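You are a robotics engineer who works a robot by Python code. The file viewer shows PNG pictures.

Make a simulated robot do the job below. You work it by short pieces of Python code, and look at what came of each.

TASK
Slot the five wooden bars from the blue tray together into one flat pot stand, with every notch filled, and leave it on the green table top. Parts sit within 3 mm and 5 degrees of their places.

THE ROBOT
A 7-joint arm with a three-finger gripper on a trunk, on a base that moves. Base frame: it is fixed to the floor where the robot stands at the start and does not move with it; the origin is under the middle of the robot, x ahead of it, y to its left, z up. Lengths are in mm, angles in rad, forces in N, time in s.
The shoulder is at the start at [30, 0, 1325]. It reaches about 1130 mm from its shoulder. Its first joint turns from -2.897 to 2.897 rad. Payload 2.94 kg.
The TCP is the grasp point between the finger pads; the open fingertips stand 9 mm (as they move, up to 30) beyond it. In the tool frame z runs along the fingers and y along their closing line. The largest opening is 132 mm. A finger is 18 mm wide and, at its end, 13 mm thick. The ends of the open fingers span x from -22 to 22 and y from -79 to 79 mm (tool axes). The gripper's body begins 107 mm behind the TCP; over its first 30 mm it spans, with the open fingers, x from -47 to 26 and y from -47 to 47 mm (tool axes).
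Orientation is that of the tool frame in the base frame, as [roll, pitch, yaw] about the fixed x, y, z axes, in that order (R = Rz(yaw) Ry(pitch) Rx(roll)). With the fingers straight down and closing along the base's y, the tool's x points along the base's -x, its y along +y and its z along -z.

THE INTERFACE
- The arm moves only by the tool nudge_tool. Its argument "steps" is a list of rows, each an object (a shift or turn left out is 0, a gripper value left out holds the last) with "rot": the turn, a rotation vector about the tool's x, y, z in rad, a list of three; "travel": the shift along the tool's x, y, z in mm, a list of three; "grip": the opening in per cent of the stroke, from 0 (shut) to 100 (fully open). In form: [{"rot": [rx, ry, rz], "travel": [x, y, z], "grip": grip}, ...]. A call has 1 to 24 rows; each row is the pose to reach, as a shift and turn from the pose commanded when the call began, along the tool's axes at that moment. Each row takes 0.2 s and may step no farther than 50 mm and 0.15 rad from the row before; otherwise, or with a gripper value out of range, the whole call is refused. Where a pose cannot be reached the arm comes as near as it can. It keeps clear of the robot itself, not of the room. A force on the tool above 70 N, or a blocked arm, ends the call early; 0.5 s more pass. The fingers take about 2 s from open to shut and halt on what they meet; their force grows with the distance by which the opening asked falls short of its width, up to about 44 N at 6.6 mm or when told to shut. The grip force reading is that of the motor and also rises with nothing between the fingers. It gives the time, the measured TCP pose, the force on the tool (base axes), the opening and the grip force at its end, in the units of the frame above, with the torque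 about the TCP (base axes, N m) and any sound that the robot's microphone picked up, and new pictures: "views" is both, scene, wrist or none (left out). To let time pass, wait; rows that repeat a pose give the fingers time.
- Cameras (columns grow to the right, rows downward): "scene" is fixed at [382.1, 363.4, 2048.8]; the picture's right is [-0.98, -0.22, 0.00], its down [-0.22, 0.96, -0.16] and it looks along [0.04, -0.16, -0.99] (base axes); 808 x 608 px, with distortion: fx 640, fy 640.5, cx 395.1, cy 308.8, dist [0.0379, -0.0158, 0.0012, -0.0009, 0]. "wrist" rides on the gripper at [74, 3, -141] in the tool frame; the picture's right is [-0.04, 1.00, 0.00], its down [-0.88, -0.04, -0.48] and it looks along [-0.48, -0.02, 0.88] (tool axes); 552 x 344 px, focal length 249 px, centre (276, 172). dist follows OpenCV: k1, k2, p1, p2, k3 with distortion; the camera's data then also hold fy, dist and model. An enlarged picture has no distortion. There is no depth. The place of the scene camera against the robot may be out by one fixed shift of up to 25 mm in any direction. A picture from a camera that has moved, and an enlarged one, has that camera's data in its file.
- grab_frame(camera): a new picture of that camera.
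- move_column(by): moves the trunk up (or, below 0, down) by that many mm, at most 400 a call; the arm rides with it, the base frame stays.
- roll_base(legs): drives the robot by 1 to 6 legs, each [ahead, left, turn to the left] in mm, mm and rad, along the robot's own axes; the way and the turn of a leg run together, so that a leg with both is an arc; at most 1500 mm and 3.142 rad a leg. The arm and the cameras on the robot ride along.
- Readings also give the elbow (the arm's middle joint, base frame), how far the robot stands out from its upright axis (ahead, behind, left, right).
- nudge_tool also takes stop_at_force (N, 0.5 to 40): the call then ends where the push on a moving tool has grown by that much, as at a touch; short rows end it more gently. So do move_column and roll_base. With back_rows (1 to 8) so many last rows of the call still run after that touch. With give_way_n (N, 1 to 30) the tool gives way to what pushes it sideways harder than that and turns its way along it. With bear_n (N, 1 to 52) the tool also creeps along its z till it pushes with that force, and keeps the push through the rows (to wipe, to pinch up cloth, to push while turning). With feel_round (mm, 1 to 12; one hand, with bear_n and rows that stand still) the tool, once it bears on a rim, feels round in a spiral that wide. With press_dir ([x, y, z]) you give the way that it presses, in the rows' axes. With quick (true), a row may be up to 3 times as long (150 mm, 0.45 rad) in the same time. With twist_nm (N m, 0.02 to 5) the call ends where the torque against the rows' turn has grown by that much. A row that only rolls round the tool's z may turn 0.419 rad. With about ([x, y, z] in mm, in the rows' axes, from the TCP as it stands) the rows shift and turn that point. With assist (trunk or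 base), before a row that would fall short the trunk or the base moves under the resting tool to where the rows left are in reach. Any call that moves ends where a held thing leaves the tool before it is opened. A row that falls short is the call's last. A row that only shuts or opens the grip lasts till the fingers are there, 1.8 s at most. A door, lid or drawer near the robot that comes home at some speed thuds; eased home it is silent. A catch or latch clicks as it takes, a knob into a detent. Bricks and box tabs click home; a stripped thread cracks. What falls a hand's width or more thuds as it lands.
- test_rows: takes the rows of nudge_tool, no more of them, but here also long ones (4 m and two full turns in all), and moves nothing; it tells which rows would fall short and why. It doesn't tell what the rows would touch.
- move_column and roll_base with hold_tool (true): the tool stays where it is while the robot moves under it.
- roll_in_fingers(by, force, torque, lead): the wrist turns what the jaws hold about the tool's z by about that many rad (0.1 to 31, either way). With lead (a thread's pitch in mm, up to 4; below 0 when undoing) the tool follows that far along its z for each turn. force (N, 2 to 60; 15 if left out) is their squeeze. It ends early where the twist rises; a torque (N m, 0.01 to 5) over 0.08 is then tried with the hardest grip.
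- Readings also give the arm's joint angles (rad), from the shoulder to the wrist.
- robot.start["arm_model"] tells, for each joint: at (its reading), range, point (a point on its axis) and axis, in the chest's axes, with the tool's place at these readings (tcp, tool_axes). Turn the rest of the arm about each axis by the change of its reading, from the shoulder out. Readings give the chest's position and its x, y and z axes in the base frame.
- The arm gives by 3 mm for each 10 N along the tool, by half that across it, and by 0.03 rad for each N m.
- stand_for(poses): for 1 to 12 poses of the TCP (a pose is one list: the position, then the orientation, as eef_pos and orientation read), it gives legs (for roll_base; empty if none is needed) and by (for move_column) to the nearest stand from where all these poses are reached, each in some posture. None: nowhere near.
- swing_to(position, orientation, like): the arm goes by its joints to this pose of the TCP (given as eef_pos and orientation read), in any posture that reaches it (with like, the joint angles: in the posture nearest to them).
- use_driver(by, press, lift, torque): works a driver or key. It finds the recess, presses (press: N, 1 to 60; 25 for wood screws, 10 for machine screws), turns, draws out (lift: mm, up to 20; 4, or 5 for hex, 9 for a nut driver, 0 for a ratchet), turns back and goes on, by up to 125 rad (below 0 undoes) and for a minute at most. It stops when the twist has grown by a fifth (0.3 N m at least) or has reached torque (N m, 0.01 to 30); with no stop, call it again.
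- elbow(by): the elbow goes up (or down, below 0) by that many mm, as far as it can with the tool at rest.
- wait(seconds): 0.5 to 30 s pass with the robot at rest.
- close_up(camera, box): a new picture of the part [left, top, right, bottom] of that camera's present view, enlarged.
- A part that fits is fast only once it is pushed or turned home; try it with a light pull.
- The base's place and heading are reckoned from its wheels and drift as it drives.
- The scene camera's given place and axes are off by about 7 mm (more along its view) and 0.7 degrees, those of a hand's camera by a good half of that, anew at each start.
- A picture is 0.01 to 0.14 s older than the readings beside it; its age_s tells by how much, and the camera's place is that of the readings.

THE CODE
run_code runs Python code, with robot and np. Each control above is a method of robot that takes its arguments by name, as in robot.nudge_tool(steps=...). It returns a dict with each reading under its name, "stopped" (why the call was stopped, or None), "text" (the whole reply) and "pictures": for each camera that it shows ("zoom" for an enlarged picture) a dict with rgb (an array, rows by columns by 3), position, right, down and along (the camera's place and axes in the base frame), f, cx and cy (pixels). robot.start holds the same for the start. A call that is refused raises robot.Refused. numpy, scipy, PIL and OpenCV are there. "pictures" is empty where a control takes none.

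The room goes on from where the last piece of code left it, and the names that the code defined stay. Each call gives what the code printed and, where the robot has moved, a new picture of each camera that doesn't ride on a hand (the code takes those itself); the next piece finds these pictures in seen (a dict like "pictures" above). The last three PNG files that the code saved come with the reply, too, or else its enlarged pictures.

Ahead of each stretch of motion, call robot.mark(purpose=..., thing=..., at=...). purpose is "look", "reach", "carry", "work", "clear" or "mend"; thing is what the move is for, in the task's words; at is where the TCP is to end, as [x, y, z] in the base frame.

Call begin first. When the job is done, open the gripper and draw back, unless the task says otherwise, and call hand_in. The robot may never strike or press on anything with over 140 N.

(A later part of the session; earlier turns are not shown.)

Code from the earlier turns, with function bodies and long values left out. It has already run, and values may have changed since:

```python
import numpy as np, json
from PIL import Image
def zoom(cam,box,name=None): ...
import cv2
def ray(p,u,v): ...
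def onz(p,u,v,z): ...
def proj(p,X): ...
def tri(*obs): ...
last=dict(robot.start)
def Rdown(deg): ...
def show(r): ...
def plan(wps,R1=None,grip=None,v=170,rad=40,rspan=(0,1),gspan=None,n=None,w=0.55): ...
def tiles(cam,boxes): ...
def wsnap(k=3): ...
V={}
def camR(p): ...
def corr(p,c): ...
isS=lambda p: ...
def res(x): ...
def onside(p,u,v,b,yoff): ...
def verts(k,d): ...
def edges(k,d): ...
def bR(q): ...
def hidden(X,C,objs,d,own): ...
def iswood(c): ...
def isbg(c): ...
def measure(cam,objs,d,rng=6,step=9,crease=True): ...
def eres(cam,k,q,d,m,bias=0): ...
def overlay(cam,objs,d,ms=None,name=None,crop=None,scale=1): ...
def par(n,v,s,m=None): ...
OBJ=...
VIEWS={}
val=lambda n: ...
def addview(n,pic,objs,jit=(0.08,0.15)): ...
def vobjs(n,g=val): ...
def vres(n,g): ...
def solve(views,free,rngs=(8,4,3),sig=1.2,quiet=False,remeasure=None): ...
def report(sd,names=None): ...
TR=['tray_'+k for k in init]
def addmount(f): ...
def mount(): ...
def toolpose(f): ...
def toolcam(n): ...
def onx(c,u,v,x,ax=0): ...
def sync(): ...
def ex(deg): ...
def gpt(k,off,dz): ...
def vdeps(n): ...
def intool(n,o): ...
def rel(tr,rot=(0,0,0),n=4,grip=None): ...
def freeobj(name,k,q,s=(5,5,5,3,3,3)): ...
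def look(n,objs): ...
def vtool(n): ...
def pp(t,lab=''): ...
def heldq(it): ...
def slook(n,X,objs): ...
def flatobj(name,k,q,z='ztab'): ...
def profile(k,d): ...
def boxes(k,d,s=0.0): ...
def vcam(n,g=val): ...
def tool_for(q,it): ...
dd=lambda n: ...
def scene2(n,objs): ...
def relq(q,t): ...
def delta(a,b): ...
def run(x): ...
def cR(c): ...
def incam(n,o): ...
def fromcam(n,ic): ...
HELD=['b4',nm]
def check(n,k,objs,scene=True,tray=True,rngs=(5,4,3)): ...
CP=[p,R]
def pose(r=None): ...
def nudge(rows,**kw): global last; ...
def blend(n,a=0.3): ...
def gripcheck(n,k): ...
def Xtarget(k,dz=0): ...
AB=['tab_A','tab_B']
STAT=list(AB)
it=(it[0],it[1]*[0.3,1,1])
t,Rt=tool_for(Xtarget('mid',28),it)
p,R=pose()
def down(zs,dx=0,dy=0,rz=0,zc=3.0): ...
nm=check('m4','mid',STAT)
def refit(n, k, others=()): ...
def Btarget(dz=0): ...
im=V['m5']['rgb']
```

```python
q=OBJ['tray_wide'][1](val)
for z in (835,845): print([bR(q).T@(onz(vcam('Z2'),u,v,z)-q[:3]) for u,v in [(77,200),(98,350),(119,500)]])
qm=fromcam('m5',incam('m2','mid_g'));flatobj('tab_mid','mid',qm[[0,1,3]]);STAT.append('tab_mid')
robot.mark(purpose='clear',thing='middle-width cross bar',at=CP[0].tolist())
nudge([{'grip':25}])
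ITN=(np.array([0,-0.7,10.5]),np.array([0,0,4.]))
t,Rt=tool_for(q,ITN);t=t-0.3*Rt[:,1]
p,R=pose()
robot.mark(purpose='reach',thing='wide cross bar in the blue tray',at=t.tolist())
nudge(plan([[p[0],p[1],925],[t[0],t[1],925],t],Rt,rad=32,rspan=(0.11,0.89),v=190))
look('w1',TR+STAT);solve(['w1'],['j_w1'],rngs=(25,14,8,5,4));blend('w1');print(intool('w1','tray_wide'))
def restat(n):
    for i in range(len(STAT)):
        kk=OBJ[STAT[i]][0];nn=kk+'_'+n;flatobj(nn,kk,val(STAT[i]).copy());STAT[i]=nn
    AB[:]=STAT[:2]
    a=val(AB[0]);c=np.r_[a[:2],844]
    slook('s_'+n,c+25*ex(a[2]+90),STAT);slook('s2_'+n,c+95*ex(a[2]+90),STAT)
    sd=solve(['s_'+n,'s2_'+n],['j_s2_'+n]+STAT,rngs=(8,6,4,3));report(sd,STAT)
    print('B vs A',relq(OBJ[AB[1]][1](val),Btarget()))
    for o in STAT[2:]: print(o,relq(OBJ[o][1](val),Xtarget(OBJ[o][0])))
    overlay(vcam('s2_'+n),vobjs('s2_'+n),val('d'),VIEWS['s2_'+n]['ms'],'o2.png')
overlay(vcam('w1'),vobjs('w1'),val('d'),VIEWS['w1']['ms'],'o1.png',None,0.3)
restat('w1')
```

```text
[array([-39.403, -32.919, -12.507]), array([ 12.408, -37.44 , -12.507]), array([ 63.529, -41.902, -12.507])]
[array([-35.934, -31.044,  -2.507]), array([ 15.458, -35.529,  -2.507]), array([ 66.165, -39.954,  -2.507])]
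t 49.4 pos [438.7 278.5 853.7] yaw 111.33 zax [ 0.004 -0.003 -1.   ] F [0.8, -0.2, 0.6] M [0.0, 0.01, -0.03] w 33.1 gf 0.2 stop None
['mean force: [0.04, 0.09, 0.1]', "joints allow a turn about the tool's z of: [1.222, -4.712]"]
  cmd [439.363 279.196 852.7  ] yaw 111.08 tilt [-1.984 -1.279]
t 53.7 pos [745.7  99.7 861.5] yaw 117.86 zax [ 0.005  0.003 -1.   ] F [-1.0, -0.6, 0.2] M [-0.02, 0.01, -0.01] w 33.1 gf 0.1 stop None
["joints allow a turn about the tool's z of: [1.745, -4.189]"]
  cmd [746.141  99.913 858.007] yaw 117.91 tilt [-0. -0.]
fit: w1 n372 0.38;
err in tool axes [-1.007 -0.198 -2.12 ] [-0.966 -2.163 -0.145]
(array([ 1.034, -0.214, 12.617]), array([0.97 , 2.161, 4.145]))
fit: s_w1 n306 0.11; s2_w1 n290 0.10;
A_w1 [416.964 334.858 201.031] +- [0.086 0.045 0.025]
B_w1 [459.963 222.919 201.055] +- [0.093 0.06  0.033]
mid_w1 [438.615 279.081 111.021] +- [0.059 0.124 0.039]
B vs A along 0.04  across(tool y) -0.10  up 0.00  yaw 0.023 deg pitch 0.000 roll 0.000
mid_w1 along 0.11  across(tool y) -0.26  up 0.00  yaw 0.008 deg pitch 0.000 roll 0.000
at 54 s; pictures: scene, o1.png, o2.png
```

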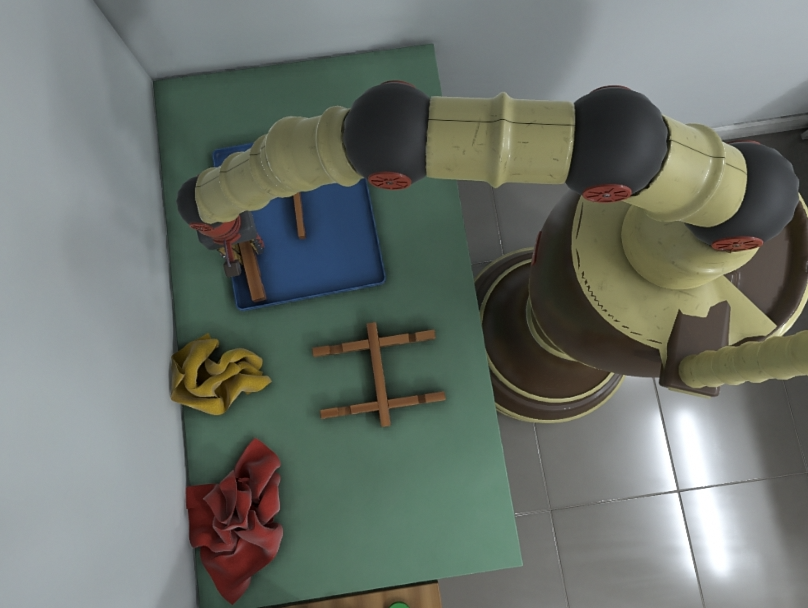

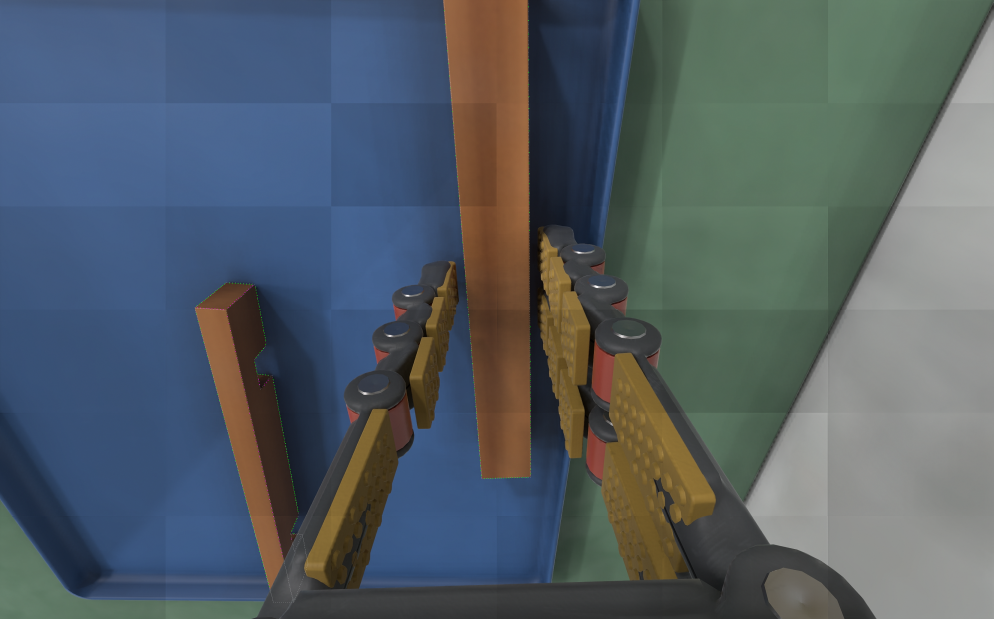

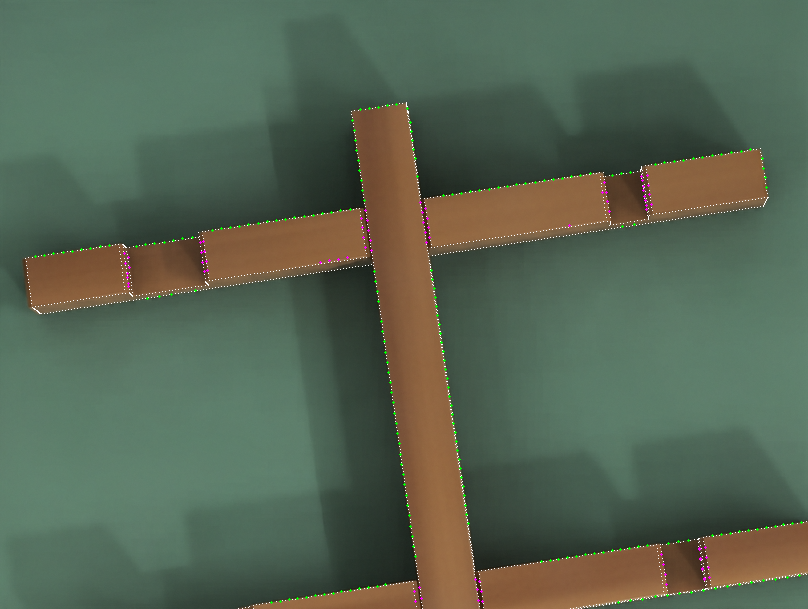

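```python
t=[0.7,0.3,2.0]
nudge([{'travel':t},{'travel':t,'grip':0},{'travel':t}])
gripcheck('w2','wide')
it=intool('w2','wide_g');it=(it[0],it[1]*[0.3,1,1])
assert 22<last['width']<26 and abs(it[0][0])<3
t,Rt=tool_for(Xtarget('wide',29),it);pp((t,Rt));print(Xtarget('wide'))
p,R=pose()
robot.mark(purpose='carry',thing='wide cross bar',at=(t-[0,0,29]).tolist())
nudge(plan([[p[0],p[1],935],[t[0],t[1],935],t],Rt,rad=30,rspan=(0.15,0.85),v=150))
nm=check('w3','wide',STAT);blend('w3');print(relq(val(nm),Xtarget('wide')));print('rigid',relq(fromcam('w3',incam('w2','wide_g')),Xtarget('wide')))
overlay(vcam('s_w3'),vobjs('s_w3'),val('d'),VIEWS['s_w3']['ms'],'o2.png')
```

```text
t 55.2 pos [746.2 100.3 858.2] yaw 117.86 zax [ 0.004  0.001 -1.   ] F [-0.2, -0.6, 0.2] M [-0.17, -0.07, 0.01] w 23.9 gf 43.8 stop None
['mean force: [0.13, 0.32, 0.25]', "joints allow a turn about the tool's z of: [1.745, -4.189]"]
  cmd [746.169 100.377 856.643] yaw 117.92 tilt [ 0.56  -0.438]
fit: w2 n383 0.35; s_w2 n132 0.14;
wide_g [744.812 100.369 117.733] +- [0.079 0.124 0.025]
(array([ 0.739, -0.602, 10.948]), array([-1.234,  2.503,  3.926]))
err in tool axes [-0.084 -0.586 -1.814] [ 1.528 -1.852 -0.749]
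 [509.743 305.571 883.649] yaw 111.24 tilt [ 0.557 -2.468]
[508.92  306.015 843.699 111.013   0.      0.   ]
t 60.0 pos [509.9 305.3 885.7] yaw 111.27 zax [-0.001  0.004 -1.   ] F [-0.1, -0.2, -0.8] M [0.03, 0.01, 0.02] w 23.9 gf 43.7 stop None
["joints allow a turn about the tool's z of: [1.222, -4.712]"]
  cmd [509.743 305.571 883.649] yaw 111.24 tilt [ 0.557 -2.468]
fit: w3 n679 0.30; s_w3 n186 0.12;
in tool (array([ 0.319, -0.617, 10.939]), array([0.827, 6.219, 3.556]))
tool [510.245 305.456 885.379] yaw 111.29 tilt [1.032 1.121]
err in tool axes [-0.293  0.426 -1.73 ] [-1.745  3.172 -0.873]
along -0.67  across(tool y) 0.43  up 30.74  yaw 0.072 deg pitch -0.395 roll -0.030
rigid along -0.25  across(tool y) 0.45  up 30.73  yaw 0.050 deg pitch -0.182 roll -0.149
at 60 s; pictures: scene, o1.png, o2.png
```

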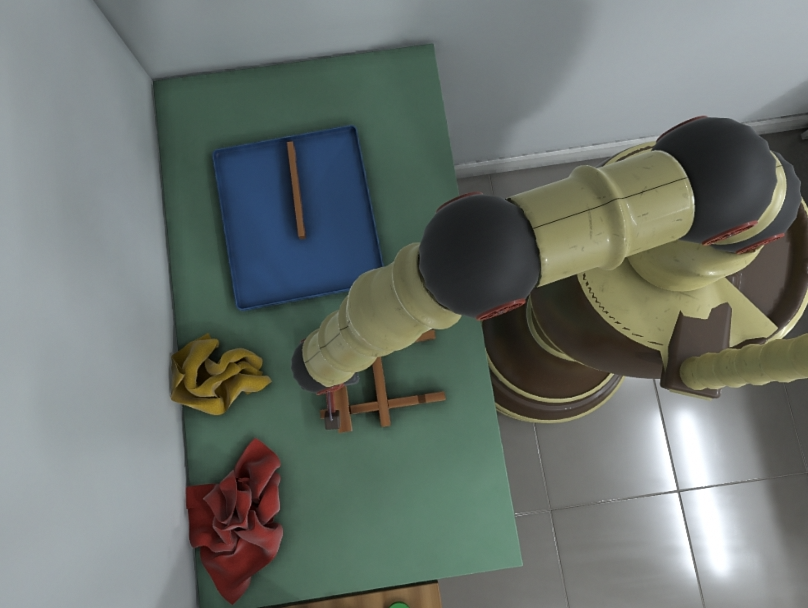

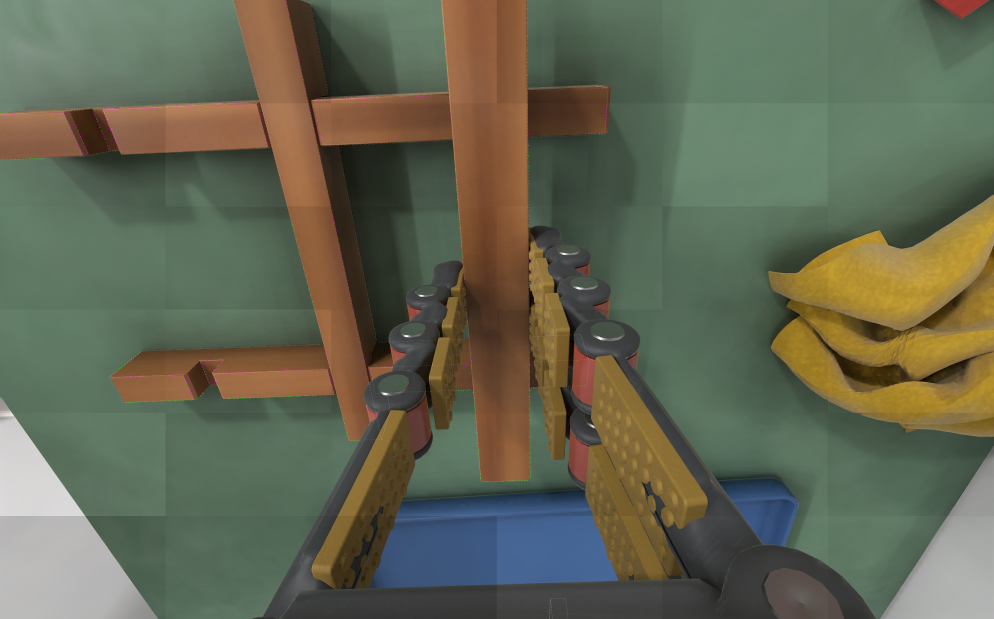

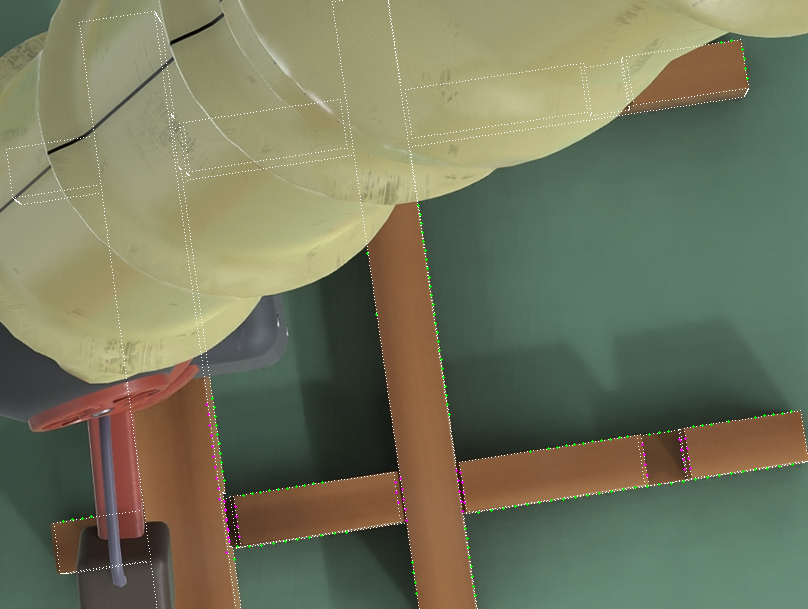

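```python
robot.mark(purpose='work',thing='wide cross bar into the wide notches',at=(CP[0]-[0,0,30]).tolist())
nudge(down([2,4.5,6.5,8,10,13,16,18.5,20.5,23,26,28.5,30,31.2,32.2,33.2,34.2,35.2,36.2],0.3,-0.3),stop_at_force=10)
refit('w4','wide');print('rigid',relq(fromcam('w4',incam('w2','wide_g')),Xtarget('wide')))
im=V['w4']['rgb'];Image.fromarray(np.vstack([im[250:600,1350:1950],im[1250:1650,1350:1950]])).save('c1.png')
```

```text
t 64.0 pos [509.8 305.1 854.2] yaw 111.27 zax [ 0.  0. -1.] F [-0.6, 0.3, 1.0] M [-0.03, -0.09, 0.0] w 23.9 gf 44.4 stop stopped in row 18: the force on the tool changed by as much as was asked; the commanded pose now lies on the row's line, as far along as the tool got
["joints allow a turn about the tool's z of: [1.222, -4.712]", "stopped in row 18: the force on the tool changed by as much as was asked; the commanded pose now lies on the row's line, as far along as the tool got"]
  cmd [509.572 305.678 854.205] yaw 111.25 tilt [ 0.7   -1.391]
fit: w4 n706 0.29; s_w4 n159 0.12;
A_w4 [418.782 335.396 201.114] +- [0.088 0.081 0.037]
B_w4 [462.32  224.468 201.062] +- [0.126 0.127 0.054]
mid_w4 [440.291 279.785 111.055] +- [0.113 0.217 0.047]
tool [511.154 305.964 854.309] yaw 111.15 tilt [-1.476 -0.093]
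B vs A along -0.66  across(tool y) 0.65  up 0.00  yaw -0.052 deg pitch 0.000 roll 0.000
rigid along -0.38  across(tool y) -0.88  up -0.34  yaw -0.508 deg pitch -0.169 roll 0.010
at 64 s; pictures: scene, o1.png, c1.png
```

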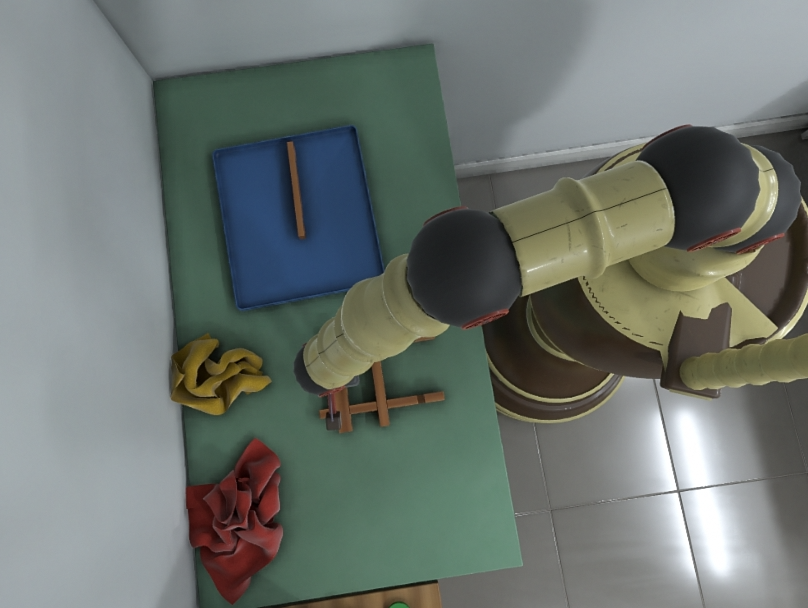

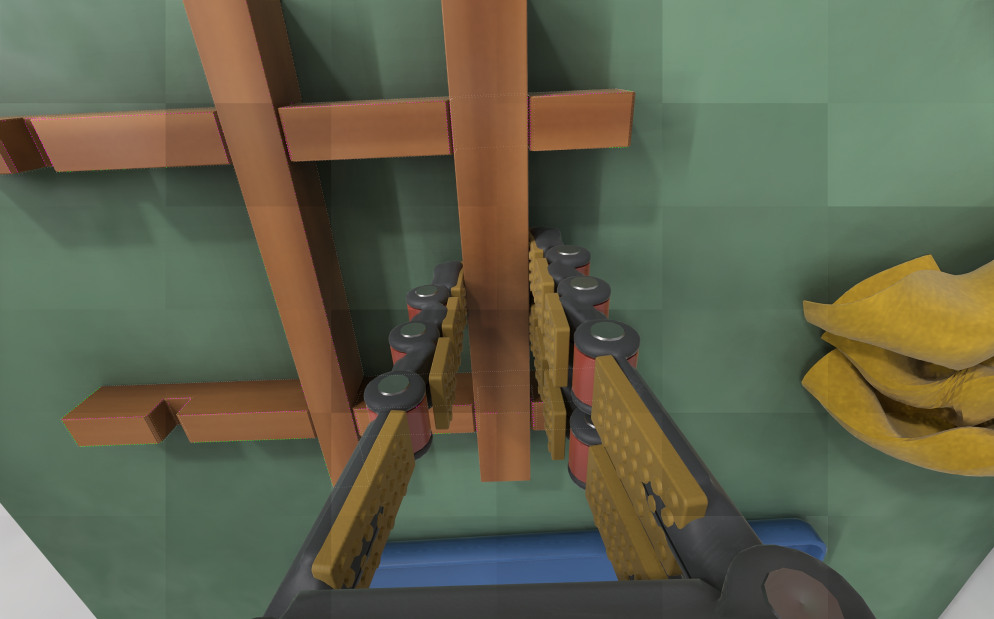

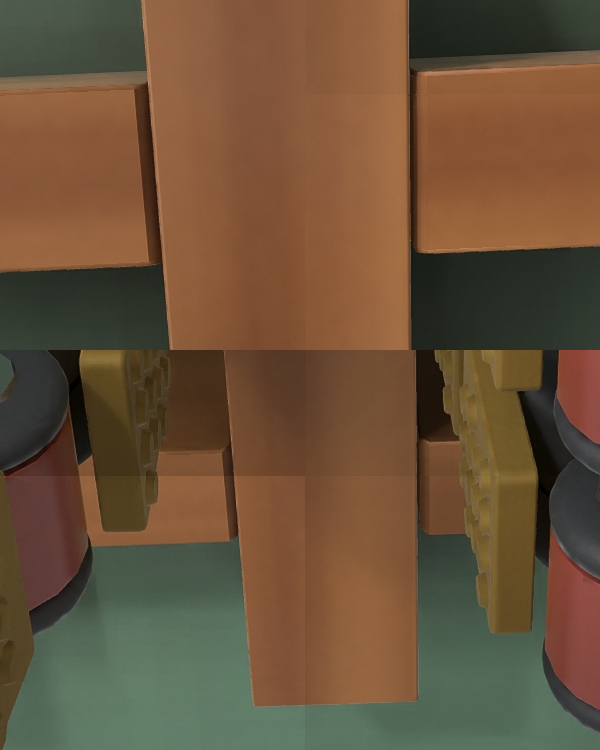

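```python
qm=fromcam('w4',incam('w2','wide_g'));flatobj('tab_wide','wide',qm[[0,1,3]]);STAT.append('tab_wide')
robot.mark(purpose='clear',thing='wide cross bar',at=CP[0].tolist())
nudge([{'grip':27}])
q=OBJ['tray_thin'][1](val)
ITN=(np.array([0,-0.7,10.0]),np.array([0,0,4.]))
t,Rt=tool_for(q,ITN)
p,R=pose()
robot.mark(purpose='reach',thing='thin cross bar in the blue tray',at=t.tolist())
nudge(plan([[p[0],p[1],925],[t[0],t[1],925],t],Rt,grip=20,gspan=0.2,rad=32,rspan=(0.11,0.89),v=190))
look('t1',TR+STAT);solve(['t1'],['j_t1'],rngs=(25,14,8,5,4));print(intool('t1','tray_thin'),val('j_t1'))
overlay(vcam('t1'),vobjs('t1'),val('d'),VIEWS['t1']['ms'],'o1.png',None,0.3)
restat('t1')
```

```text
t 64.9 pos [508.4 307.2 855.5] yaw 111.27 zax [-0.001 -0.001 -1.   ] F [-0.4, 0.5, -0.1] M [0.0, 0.01, 0.03] w 35.1 gf 0.0 stop None
['mean force: [0.16, -0.16, -0.11]', "joints allow a turn about the tool's z of: [1.222, -4.712]"]
  cmd [509.572 305.678 854.205] yaw 111.25 tilt [ 0.7   -1.391]
t 70.0 pos [683.6 -45.  857.3] yaw 110.75 zax [ 0.006  0.003 -1.   ] F [0.3, -0.1, 0.1] M [-0.02, 0.0, 0.05] w 25.9 gf 0.1 stop None
["joints allow a turn about the tool's z of: [1.745, -4.014]"]
  cmd [683.832 -46.227 857.507] yaw 110.79 tilt [-0. -0.]
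fit: t1 n114 0.29;
(array([-0.144,  0.25 ,  8.802]), array([ 5.304, -0.004,  3.885])) [-0.089  0.759  1.409 -1.998  0.03  -0.158]
fit: s_t1 n300 0.10; s2_t1 n309 0.09;
A_t1 [417.855 335.559 201.281] +- [0.093 0.052 0.029]
B_t1 [460.885 223.646 201.311] +- [0.1   0.069 0.038]
mid_t1 [440.192 279.469 111.049] +- [0.06  0.125 0.04 ]
wide_t1 [509.254 307.278 111.041] +- [0.061 0.112 0.052]
B vs A along 0.52  across(tool y) -0.08  up 0.00  yaw 0.030 deg pitch 0.000 roll 0.000
mid_t1 along -0.44  across(tool y) 0.25  up 0.00  yaw 0.017 deg pitch 0.000 roll 0.000
wide_t1 along 0.39  across(tool y) -0.34  up 0.00  yaw 0.009 deg pitch 0.000 roll 0.000
at 70 s; pictures: scene, o1.png, o2.png
```

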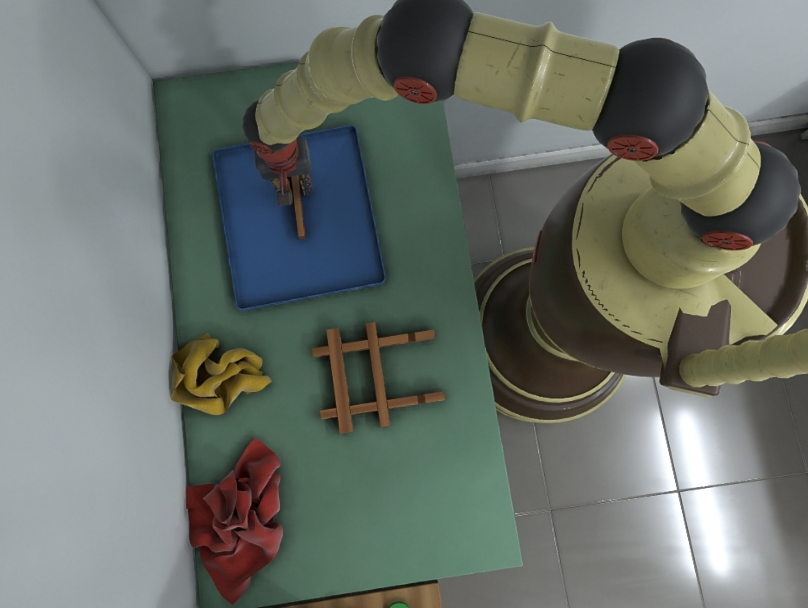

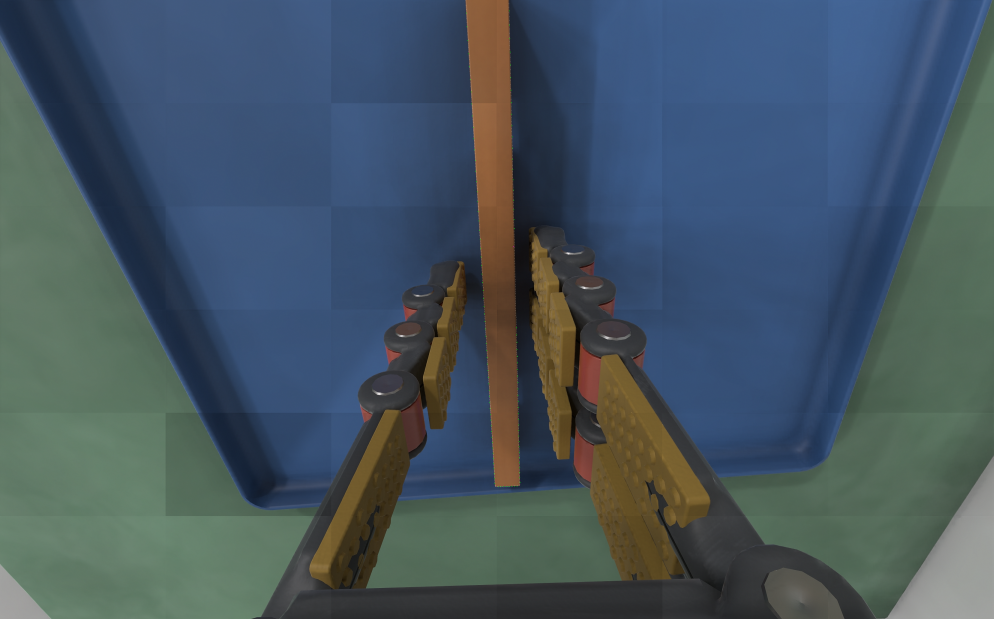

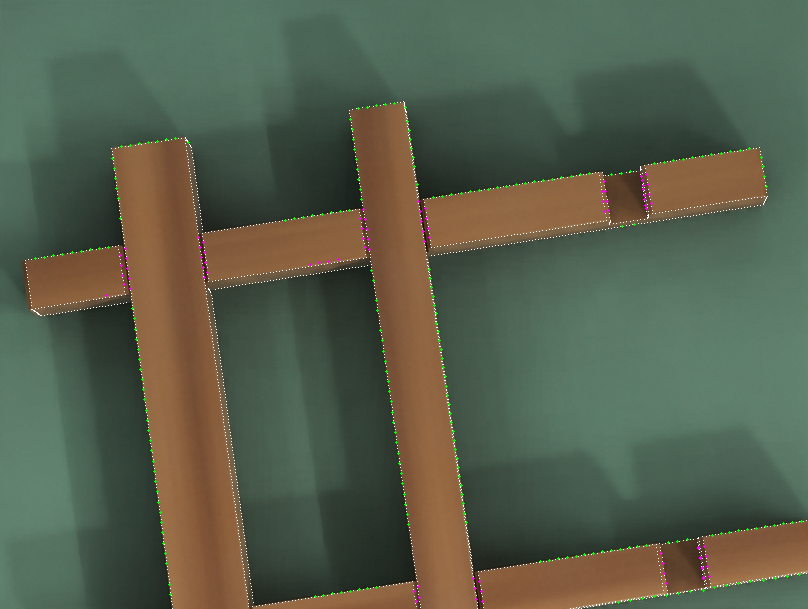

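```python
t=[0,0.6,-0.8]
nudge([{'travel':t},{'travel':t,'grip':0},{'travel':t}])
gripcheck('t2','thin')
it=intool('t2','thin_g');it=(it[0],it[1]*[0.3,1,1])
assert 10<last['width']<14 and abs(it[0][0])<3
t,Rt=tool_for(Xtarget('thin',29),it);pp((t,Rt));print(Xtarget('thin'))
p,R=pose()
robot.mark(purpose='carry',thing='thin cross bar',at=(t-[0,0,29]).tolist())
nudge(plan([[p[0],p[1],935],[t[0],t[1],935],t],Rt,rad=30,rspan=(0.15,0.85),v=170))
nm=check('t3','thin',STAT);blend('t3');print(relq(val(nm),Xtarget('thin')));print('rigid',relq(fromcam('t3',incam('t2','thin_g')),Xtarget('thin')))
slook('s3_t3',val(nm)[:3]+60*ex(111),STAT+[nm])
sd=solve(['t3','s_t3','s3_t3'],['j_t3','j_s_t3','j_s3_t3',nm],rngs=(6,4,3));print(relq(val(nm),Xtarget('thin')),intool('t3',nm))
overlay(vcam('s3_t3'),vobjs('s3_t3'),val('d'),VIEWS['s3_t3']['ms'],'o2.png')
```

```text
t 71.7 pos [684.8 -45.  859.2] yaw 110.75 zax [ 0.004  0.003 -1.   ] F [0.5, 0.2, 0.2] M [-0.01, 0.02, 0.04] w 12.0 gf 43.8 stop None
['mean force: [-0.4, -0.01, -0.29]', "joints allow a turn about the tool's z of: [1.745, -4.014]"]
  cmd [684.393 -46.014 858.307] yaw 110.79 tilt [-0. -0.]
fit: t2 n104 0.25; s_t2 n68 0.23;
thin_g [683.504 -46.221 110.564] +- [0.177 0.361 0.073]
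(array([ 0.18 , -0.466,  9.835]), array([ 3.22 , -2.625,  3.828]))
err in tool axes [-0.083 -0.47   0.964] [-3.225  2.618  0.122]
 [370.472 252.544 882.533] yaw 111.25 tilt [-0.046  2.796]
[369.971 252.57  843.699 111.032   0.      0.   ]
t 77.0 pos [370.5 253.1 883.3] yaw 111.10 zax [ 0.     0.003 -1.   ] F [-0.2, 0.2, -0.3] M [0.0, -0.01, -0.02] w 12.0 gf 43.9 stop None
["joints allow a turn about the tool's z of: [4.014, -4.712]"]
  cmd [370.472 252.544 882.533] yaw 111.25 tilt [-0.046  2.796]
fit: t3 n707 0.28; s_t3 n297 0.10;
in tool (array([-1.068, -0.523, 10.453]), array([4.084, 2.403, 3.497]))
tool [370.601 253.949 883.144] yaw 111.01 tilt [-0.35   1.563]
err in tool axes [ 1.265  0.631 -0.606] [ 0.728 -1.041  4.139]
along 0.01  across(tool y) 0.56  up 28.99  yaw -0.218 deg pitch -0.228 roll 0.221
rigid along 1.26  across(tool y) 0.62  up 29.61  yaw -0.237 deg pitch 0.060 roll 0.171
fit: t3 n706 0.28; s_t3 n298 0.10; s3_t3 n147 0.14;
along 0.02  across(tool y) 0.56  up 28.99  yaw -0.217 deg pitch -0.223 roll 0.258 (array([-1.055, -0.522, 10.452]), array([4.743, 2.303, 3.492]))
at 77 s; pictures: scene, o1.png, o2.png
```

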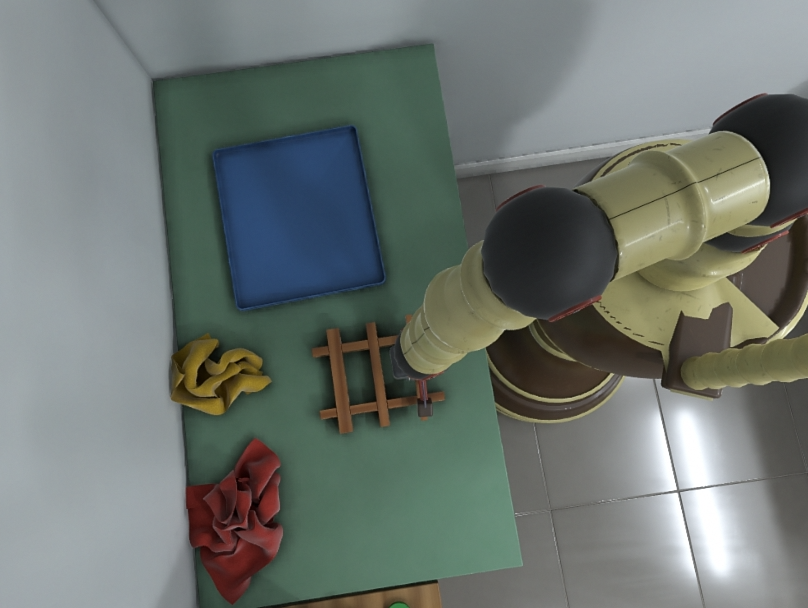

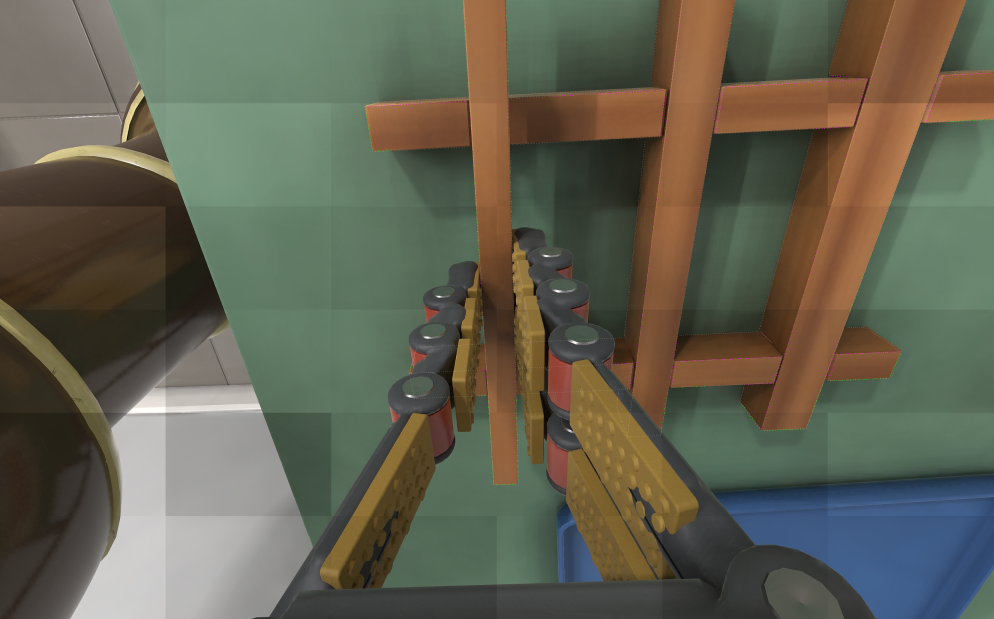

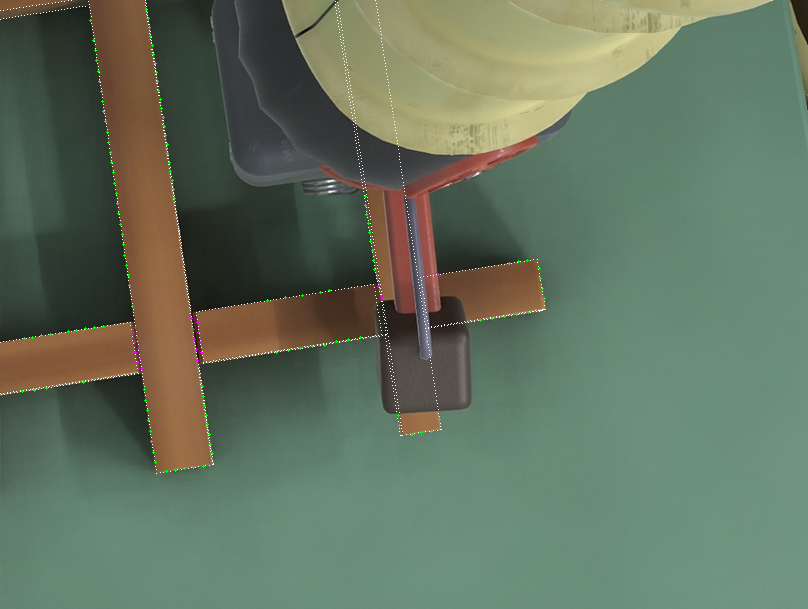

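```python
ict=incam('t3',nm)
robot.mark(purpose='work',thing='thin cross bar into the narrow notches',at=(CP[0]-[0,0,29]).tolist())
nudge(down([2,4,5.5,7,9,12,15,17,19,22,25,27.5,29,30.2,31.2,32.2,33.2,34.2,35.2],0.3,-0.3,rz=-0.001),stop_at_force=10)
refit('t4','thin');print('rigid',relq(fromcam('t4',ict),Xtarget('thin')))
im=V['t4']['rgb'];Image.fromarray(np.vstack([im[250:600,1350:1950],im[1250:1650,1350:1950]])).save('c1.png')
```

```text
t 80.8 pos [370.7 255.  854.2] yaw 111.10 zax [ 0.001  0.002 -1.   ] F [0.6, -0.6, 2.3] M [-0.03, -0.05, -0.01] w 12.0 gf 43.8 stop stopped in row 17: the force on the tool changed by as much as was asked; the commanded pose now lies on the row's line, as far along as the tool got
["joints allow a turn about the tool's z of: [4.014, -4.712]", "stopped in row 17: the force on the tool changed by as much as was asked; the commanded pose now lies on the row's line, as far along as the tool got"]
  cmd [370.196 253.104 854.196] yaw 111.18 tilt [-0.136  2.426]
fit: t4 n806 0.30; s_t4 n311 0.14;
A_t4 [419.058 336.413 200.99 ] +- [0.08  0.079 0.028]
B_t4 [461.779 224.362 201.074] +- [0.084 0.085 0.04 ]
mid_t4 [440.741 279.722 110.884] +- [3.565 9.342 0.031]
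wide_t4 [510.28  307.486 110.911] +- [0.08  0.105 0.039]
tool [371.222 254.739 854.776] yaw 111.04 tilt [-1.44   1.219]
B vs A along 0.25  across(tool y) -0.10  up 0.00  yaw 0.083 deg pitch 0.000 roll 0.000
rigid along -0.16  across(tool y) 0.16  up 0.62  yaw -0.032 deg pitch -0.226 roll 0.324
at 81 s; pictures: scene, o1.png, c1.png
```

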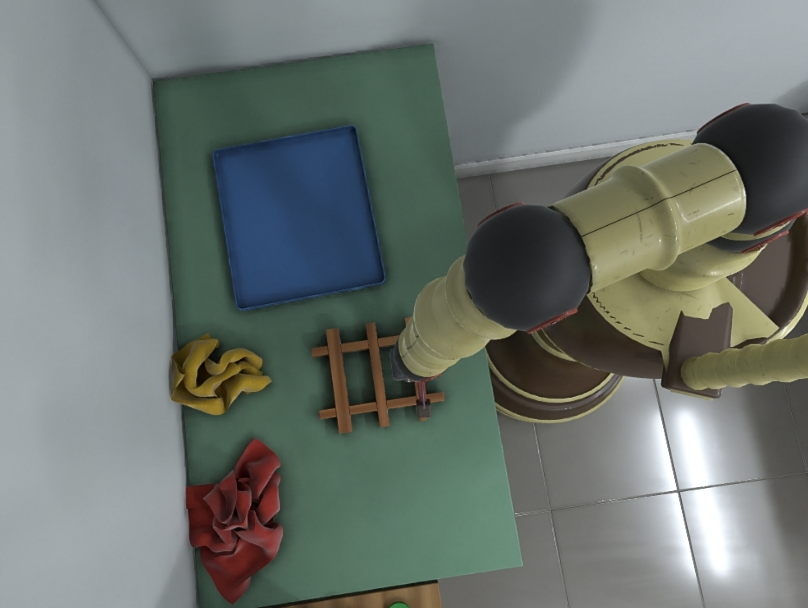

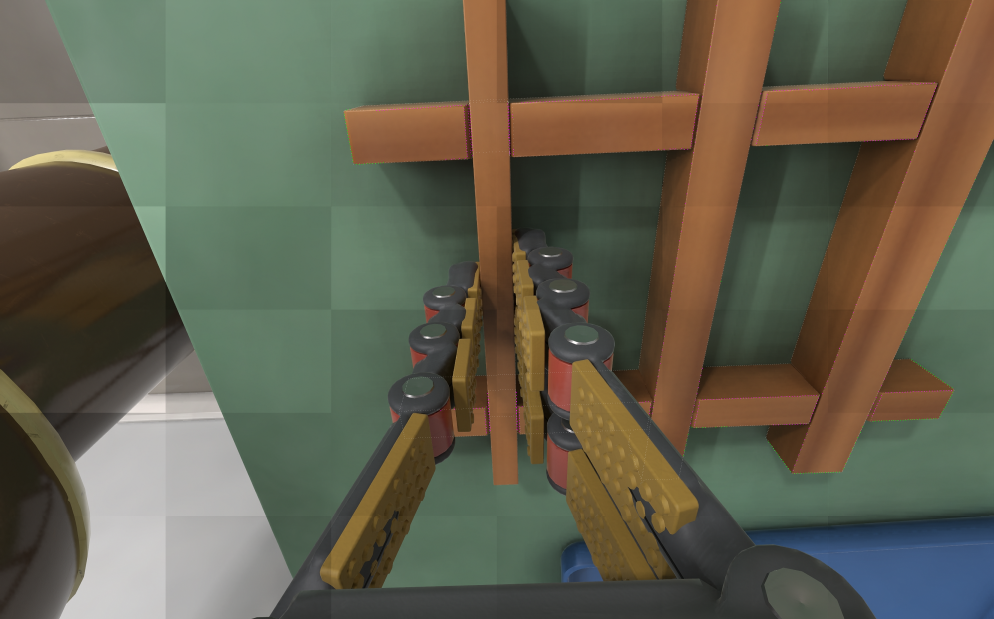

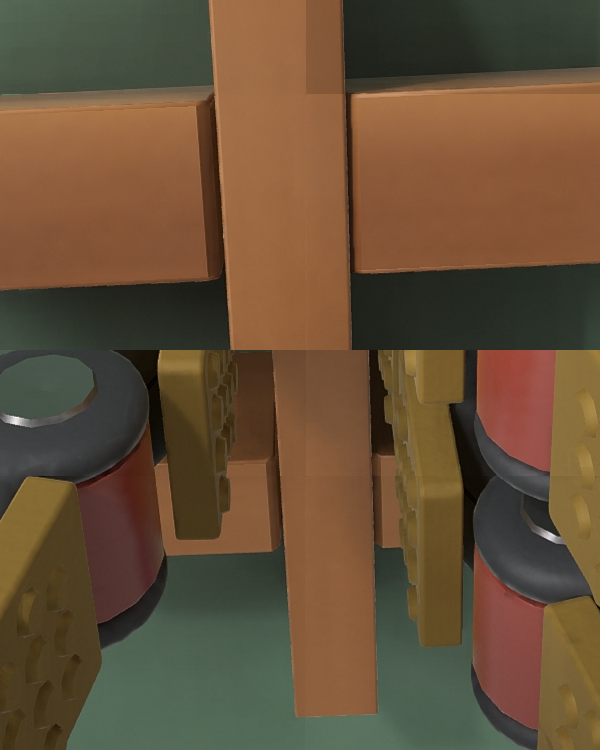

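```python
qm=fromcam('t4',ict);flatobj('tab_thin','thin',qm[[0,1,3]]);STAT.append('tab_thin')
end=[345,185,1020]
robot.mark(purpose='clear',thing='finished pot stand',at=end)
nudge([{'grip':22}])
p,R=pose()
rows=plan([[p[0],p[1],935],end],None,grip=100,gspan=0.3,rad=40,v=170)
print(robot.test_rows(steps=rows)['text'])
nudge(rows)
restat('f')
look('f',STAT);solve(['f'],['j_f'],rngs=(25,14,8,5,4))
FR=[]
for o in STAT:
    k=OBJ[o][0];freeobj(k+'_fin',k,OBJ[o][1](val));FR.append(k+'_fin')
for n in ['f','s_f','s2_f']: VIEWS[n]['objs']=list(FR)
sd=solve(['f','s_f','s2_f'],['j_f']+FR,rngs=(6,4,3));report(sd,FR)
im=V['f']['rgb'];Image.fromarray(cv2.resize(im,None,fx=0.45,fy=0.45,interpolation=cv2.INTER_AREA)).save('c1.png')
zoom('scene',[290,305,470,445],'c2.png');print(last['width'])
```

```text
t 81.8 pos [371.3 253.8 853.8] yaw 111.10 zax [ 0.001  0.002 -1.   ] F [0.4, 0.6, -0.2] M [-0.02, -0.02, 0.0] w 29.3 gf 0.1 stop None
['mean force: [0.23, 0.13, 0.89]', "joints allow a turn about the tool's z of: [4.014, -4.712]"]
  cmd [370.196 253.104 854.196] yaw 111.18 tilt [-0.136  2.426]
every row is in reach
t 84.2 pos [ 344.7  185.6 1020.7] yaw 111.15 zax [-0.004  0.006 -1.   ] F [-0.5, -1.1, 0.6] M [0.0, -0.01, 0.01] w 132.0 gf 0.2 stop None
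["joints allow a turn about the tool's z of: [1.222, -4.712]"]
  cmd [ 345.  185. 1020.] yaw 111.18 tilt [-0.136  2.426]
fit: s_f n341 0.09; s2_f n313 0.08;
A_f [418.923 336.389 200.98 ] +- [0.104 0.058 0.034]
B_f [461.712 224.326 200.974] +- [0.11  0.102 0.071]
mid_f [440.578 280.203 110.898] +- [0.059 0.125 0.04 ]
wide_f [510.346 307.621 110.895] +- [0.06  0.112 0.049]
thin_f [370.875 253.804 110.914] +- [0.086 0.202 0.05 ]
B vs A along 0.17  across(tool y) -0.14  up 0.00  yaw -0.006 deg pitch 0.000 roll 0.000
mid_f along -0.26  across(tool y) -0.28  up 0.00  yaw -0.000 deg pitch 0.000 roll 0.000
wide_f along 0.37  across(tool y) -0.35  up 0.00  yaw -0.003 deg pitch 0.000 roll 0.000
thin_f along 0.05  across(tool y) 0.13  up 0.00  yaw 0.015 deg pitch 0.000 roll 0.000
fit: f n405 0.15;
fit: f n400 0.10; s_f n325 0.08; s2_f n299 0.08;
A_fin [418.902 336.433 844.974 200.981   0.385   0.104] +- [0.103 0.063 1.081 0.034 0.714 0.214]
B_fin [461.71  224.351 843.895 201.02    0.162  -0.172] +- [0.098 0.089 0.561 0.057 0.164 0.413]
mid_fin [440.564 280.207 843.585 110.907  -0.087  -0.086] +- [0.07  0.109 0.594 0.04  0.271 0.163]
wide_fin [510.377 307.54  843.611 110.874   0.092  -0.209] +- [0.089 0.104 0.562 0.056 0.182 0.371]
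thin_fin [370.925 253.722 843.858 110.91    0.294   0.076] +- [0.087 0.189 0.793 0.043 0.534 0.173]
4.36 times; it has an f, cx and cy of its own (609, 808, 3) 2792.2 469.6 16.7
132.0
at 84 s; pictures: scene, o2.png, c1.png, c2.png
```

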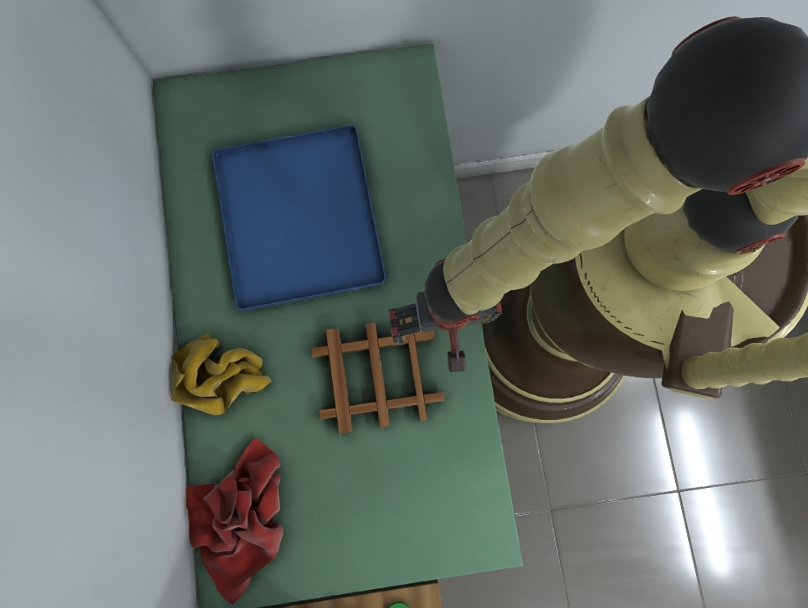

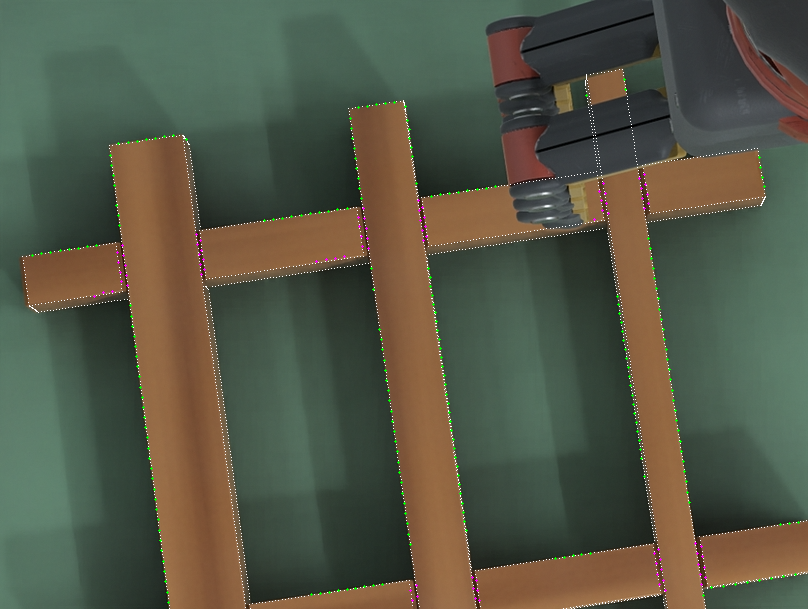

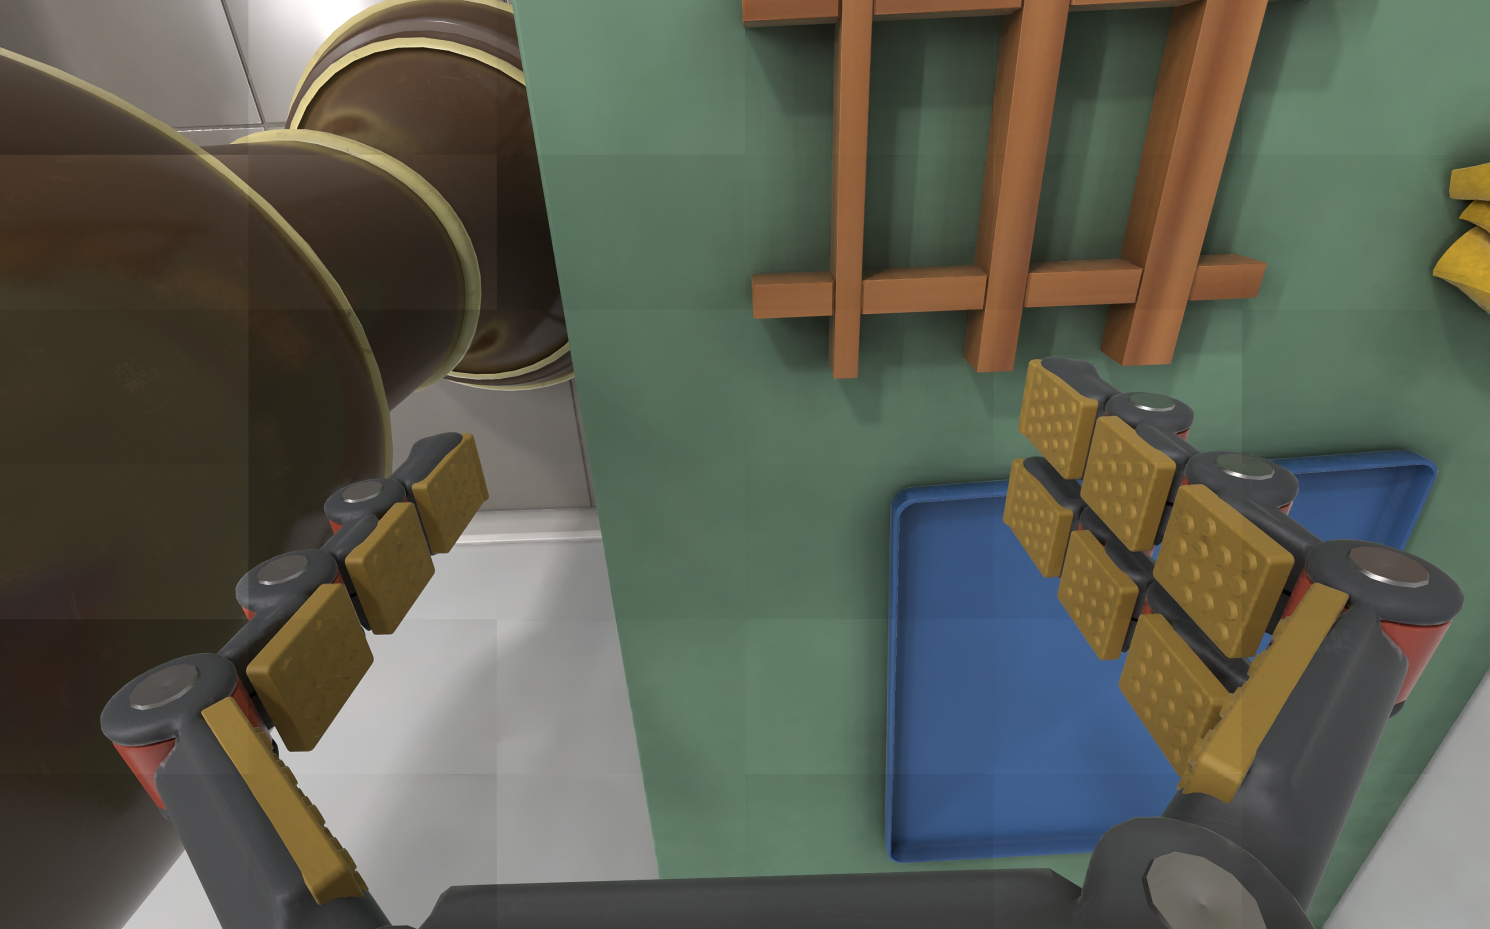

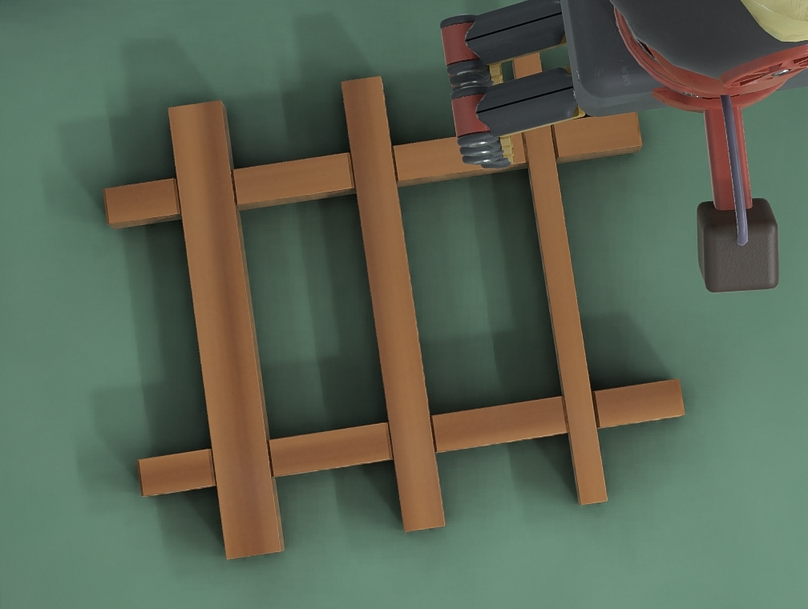

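Request:
hand_in()

```text
Handed in.
```

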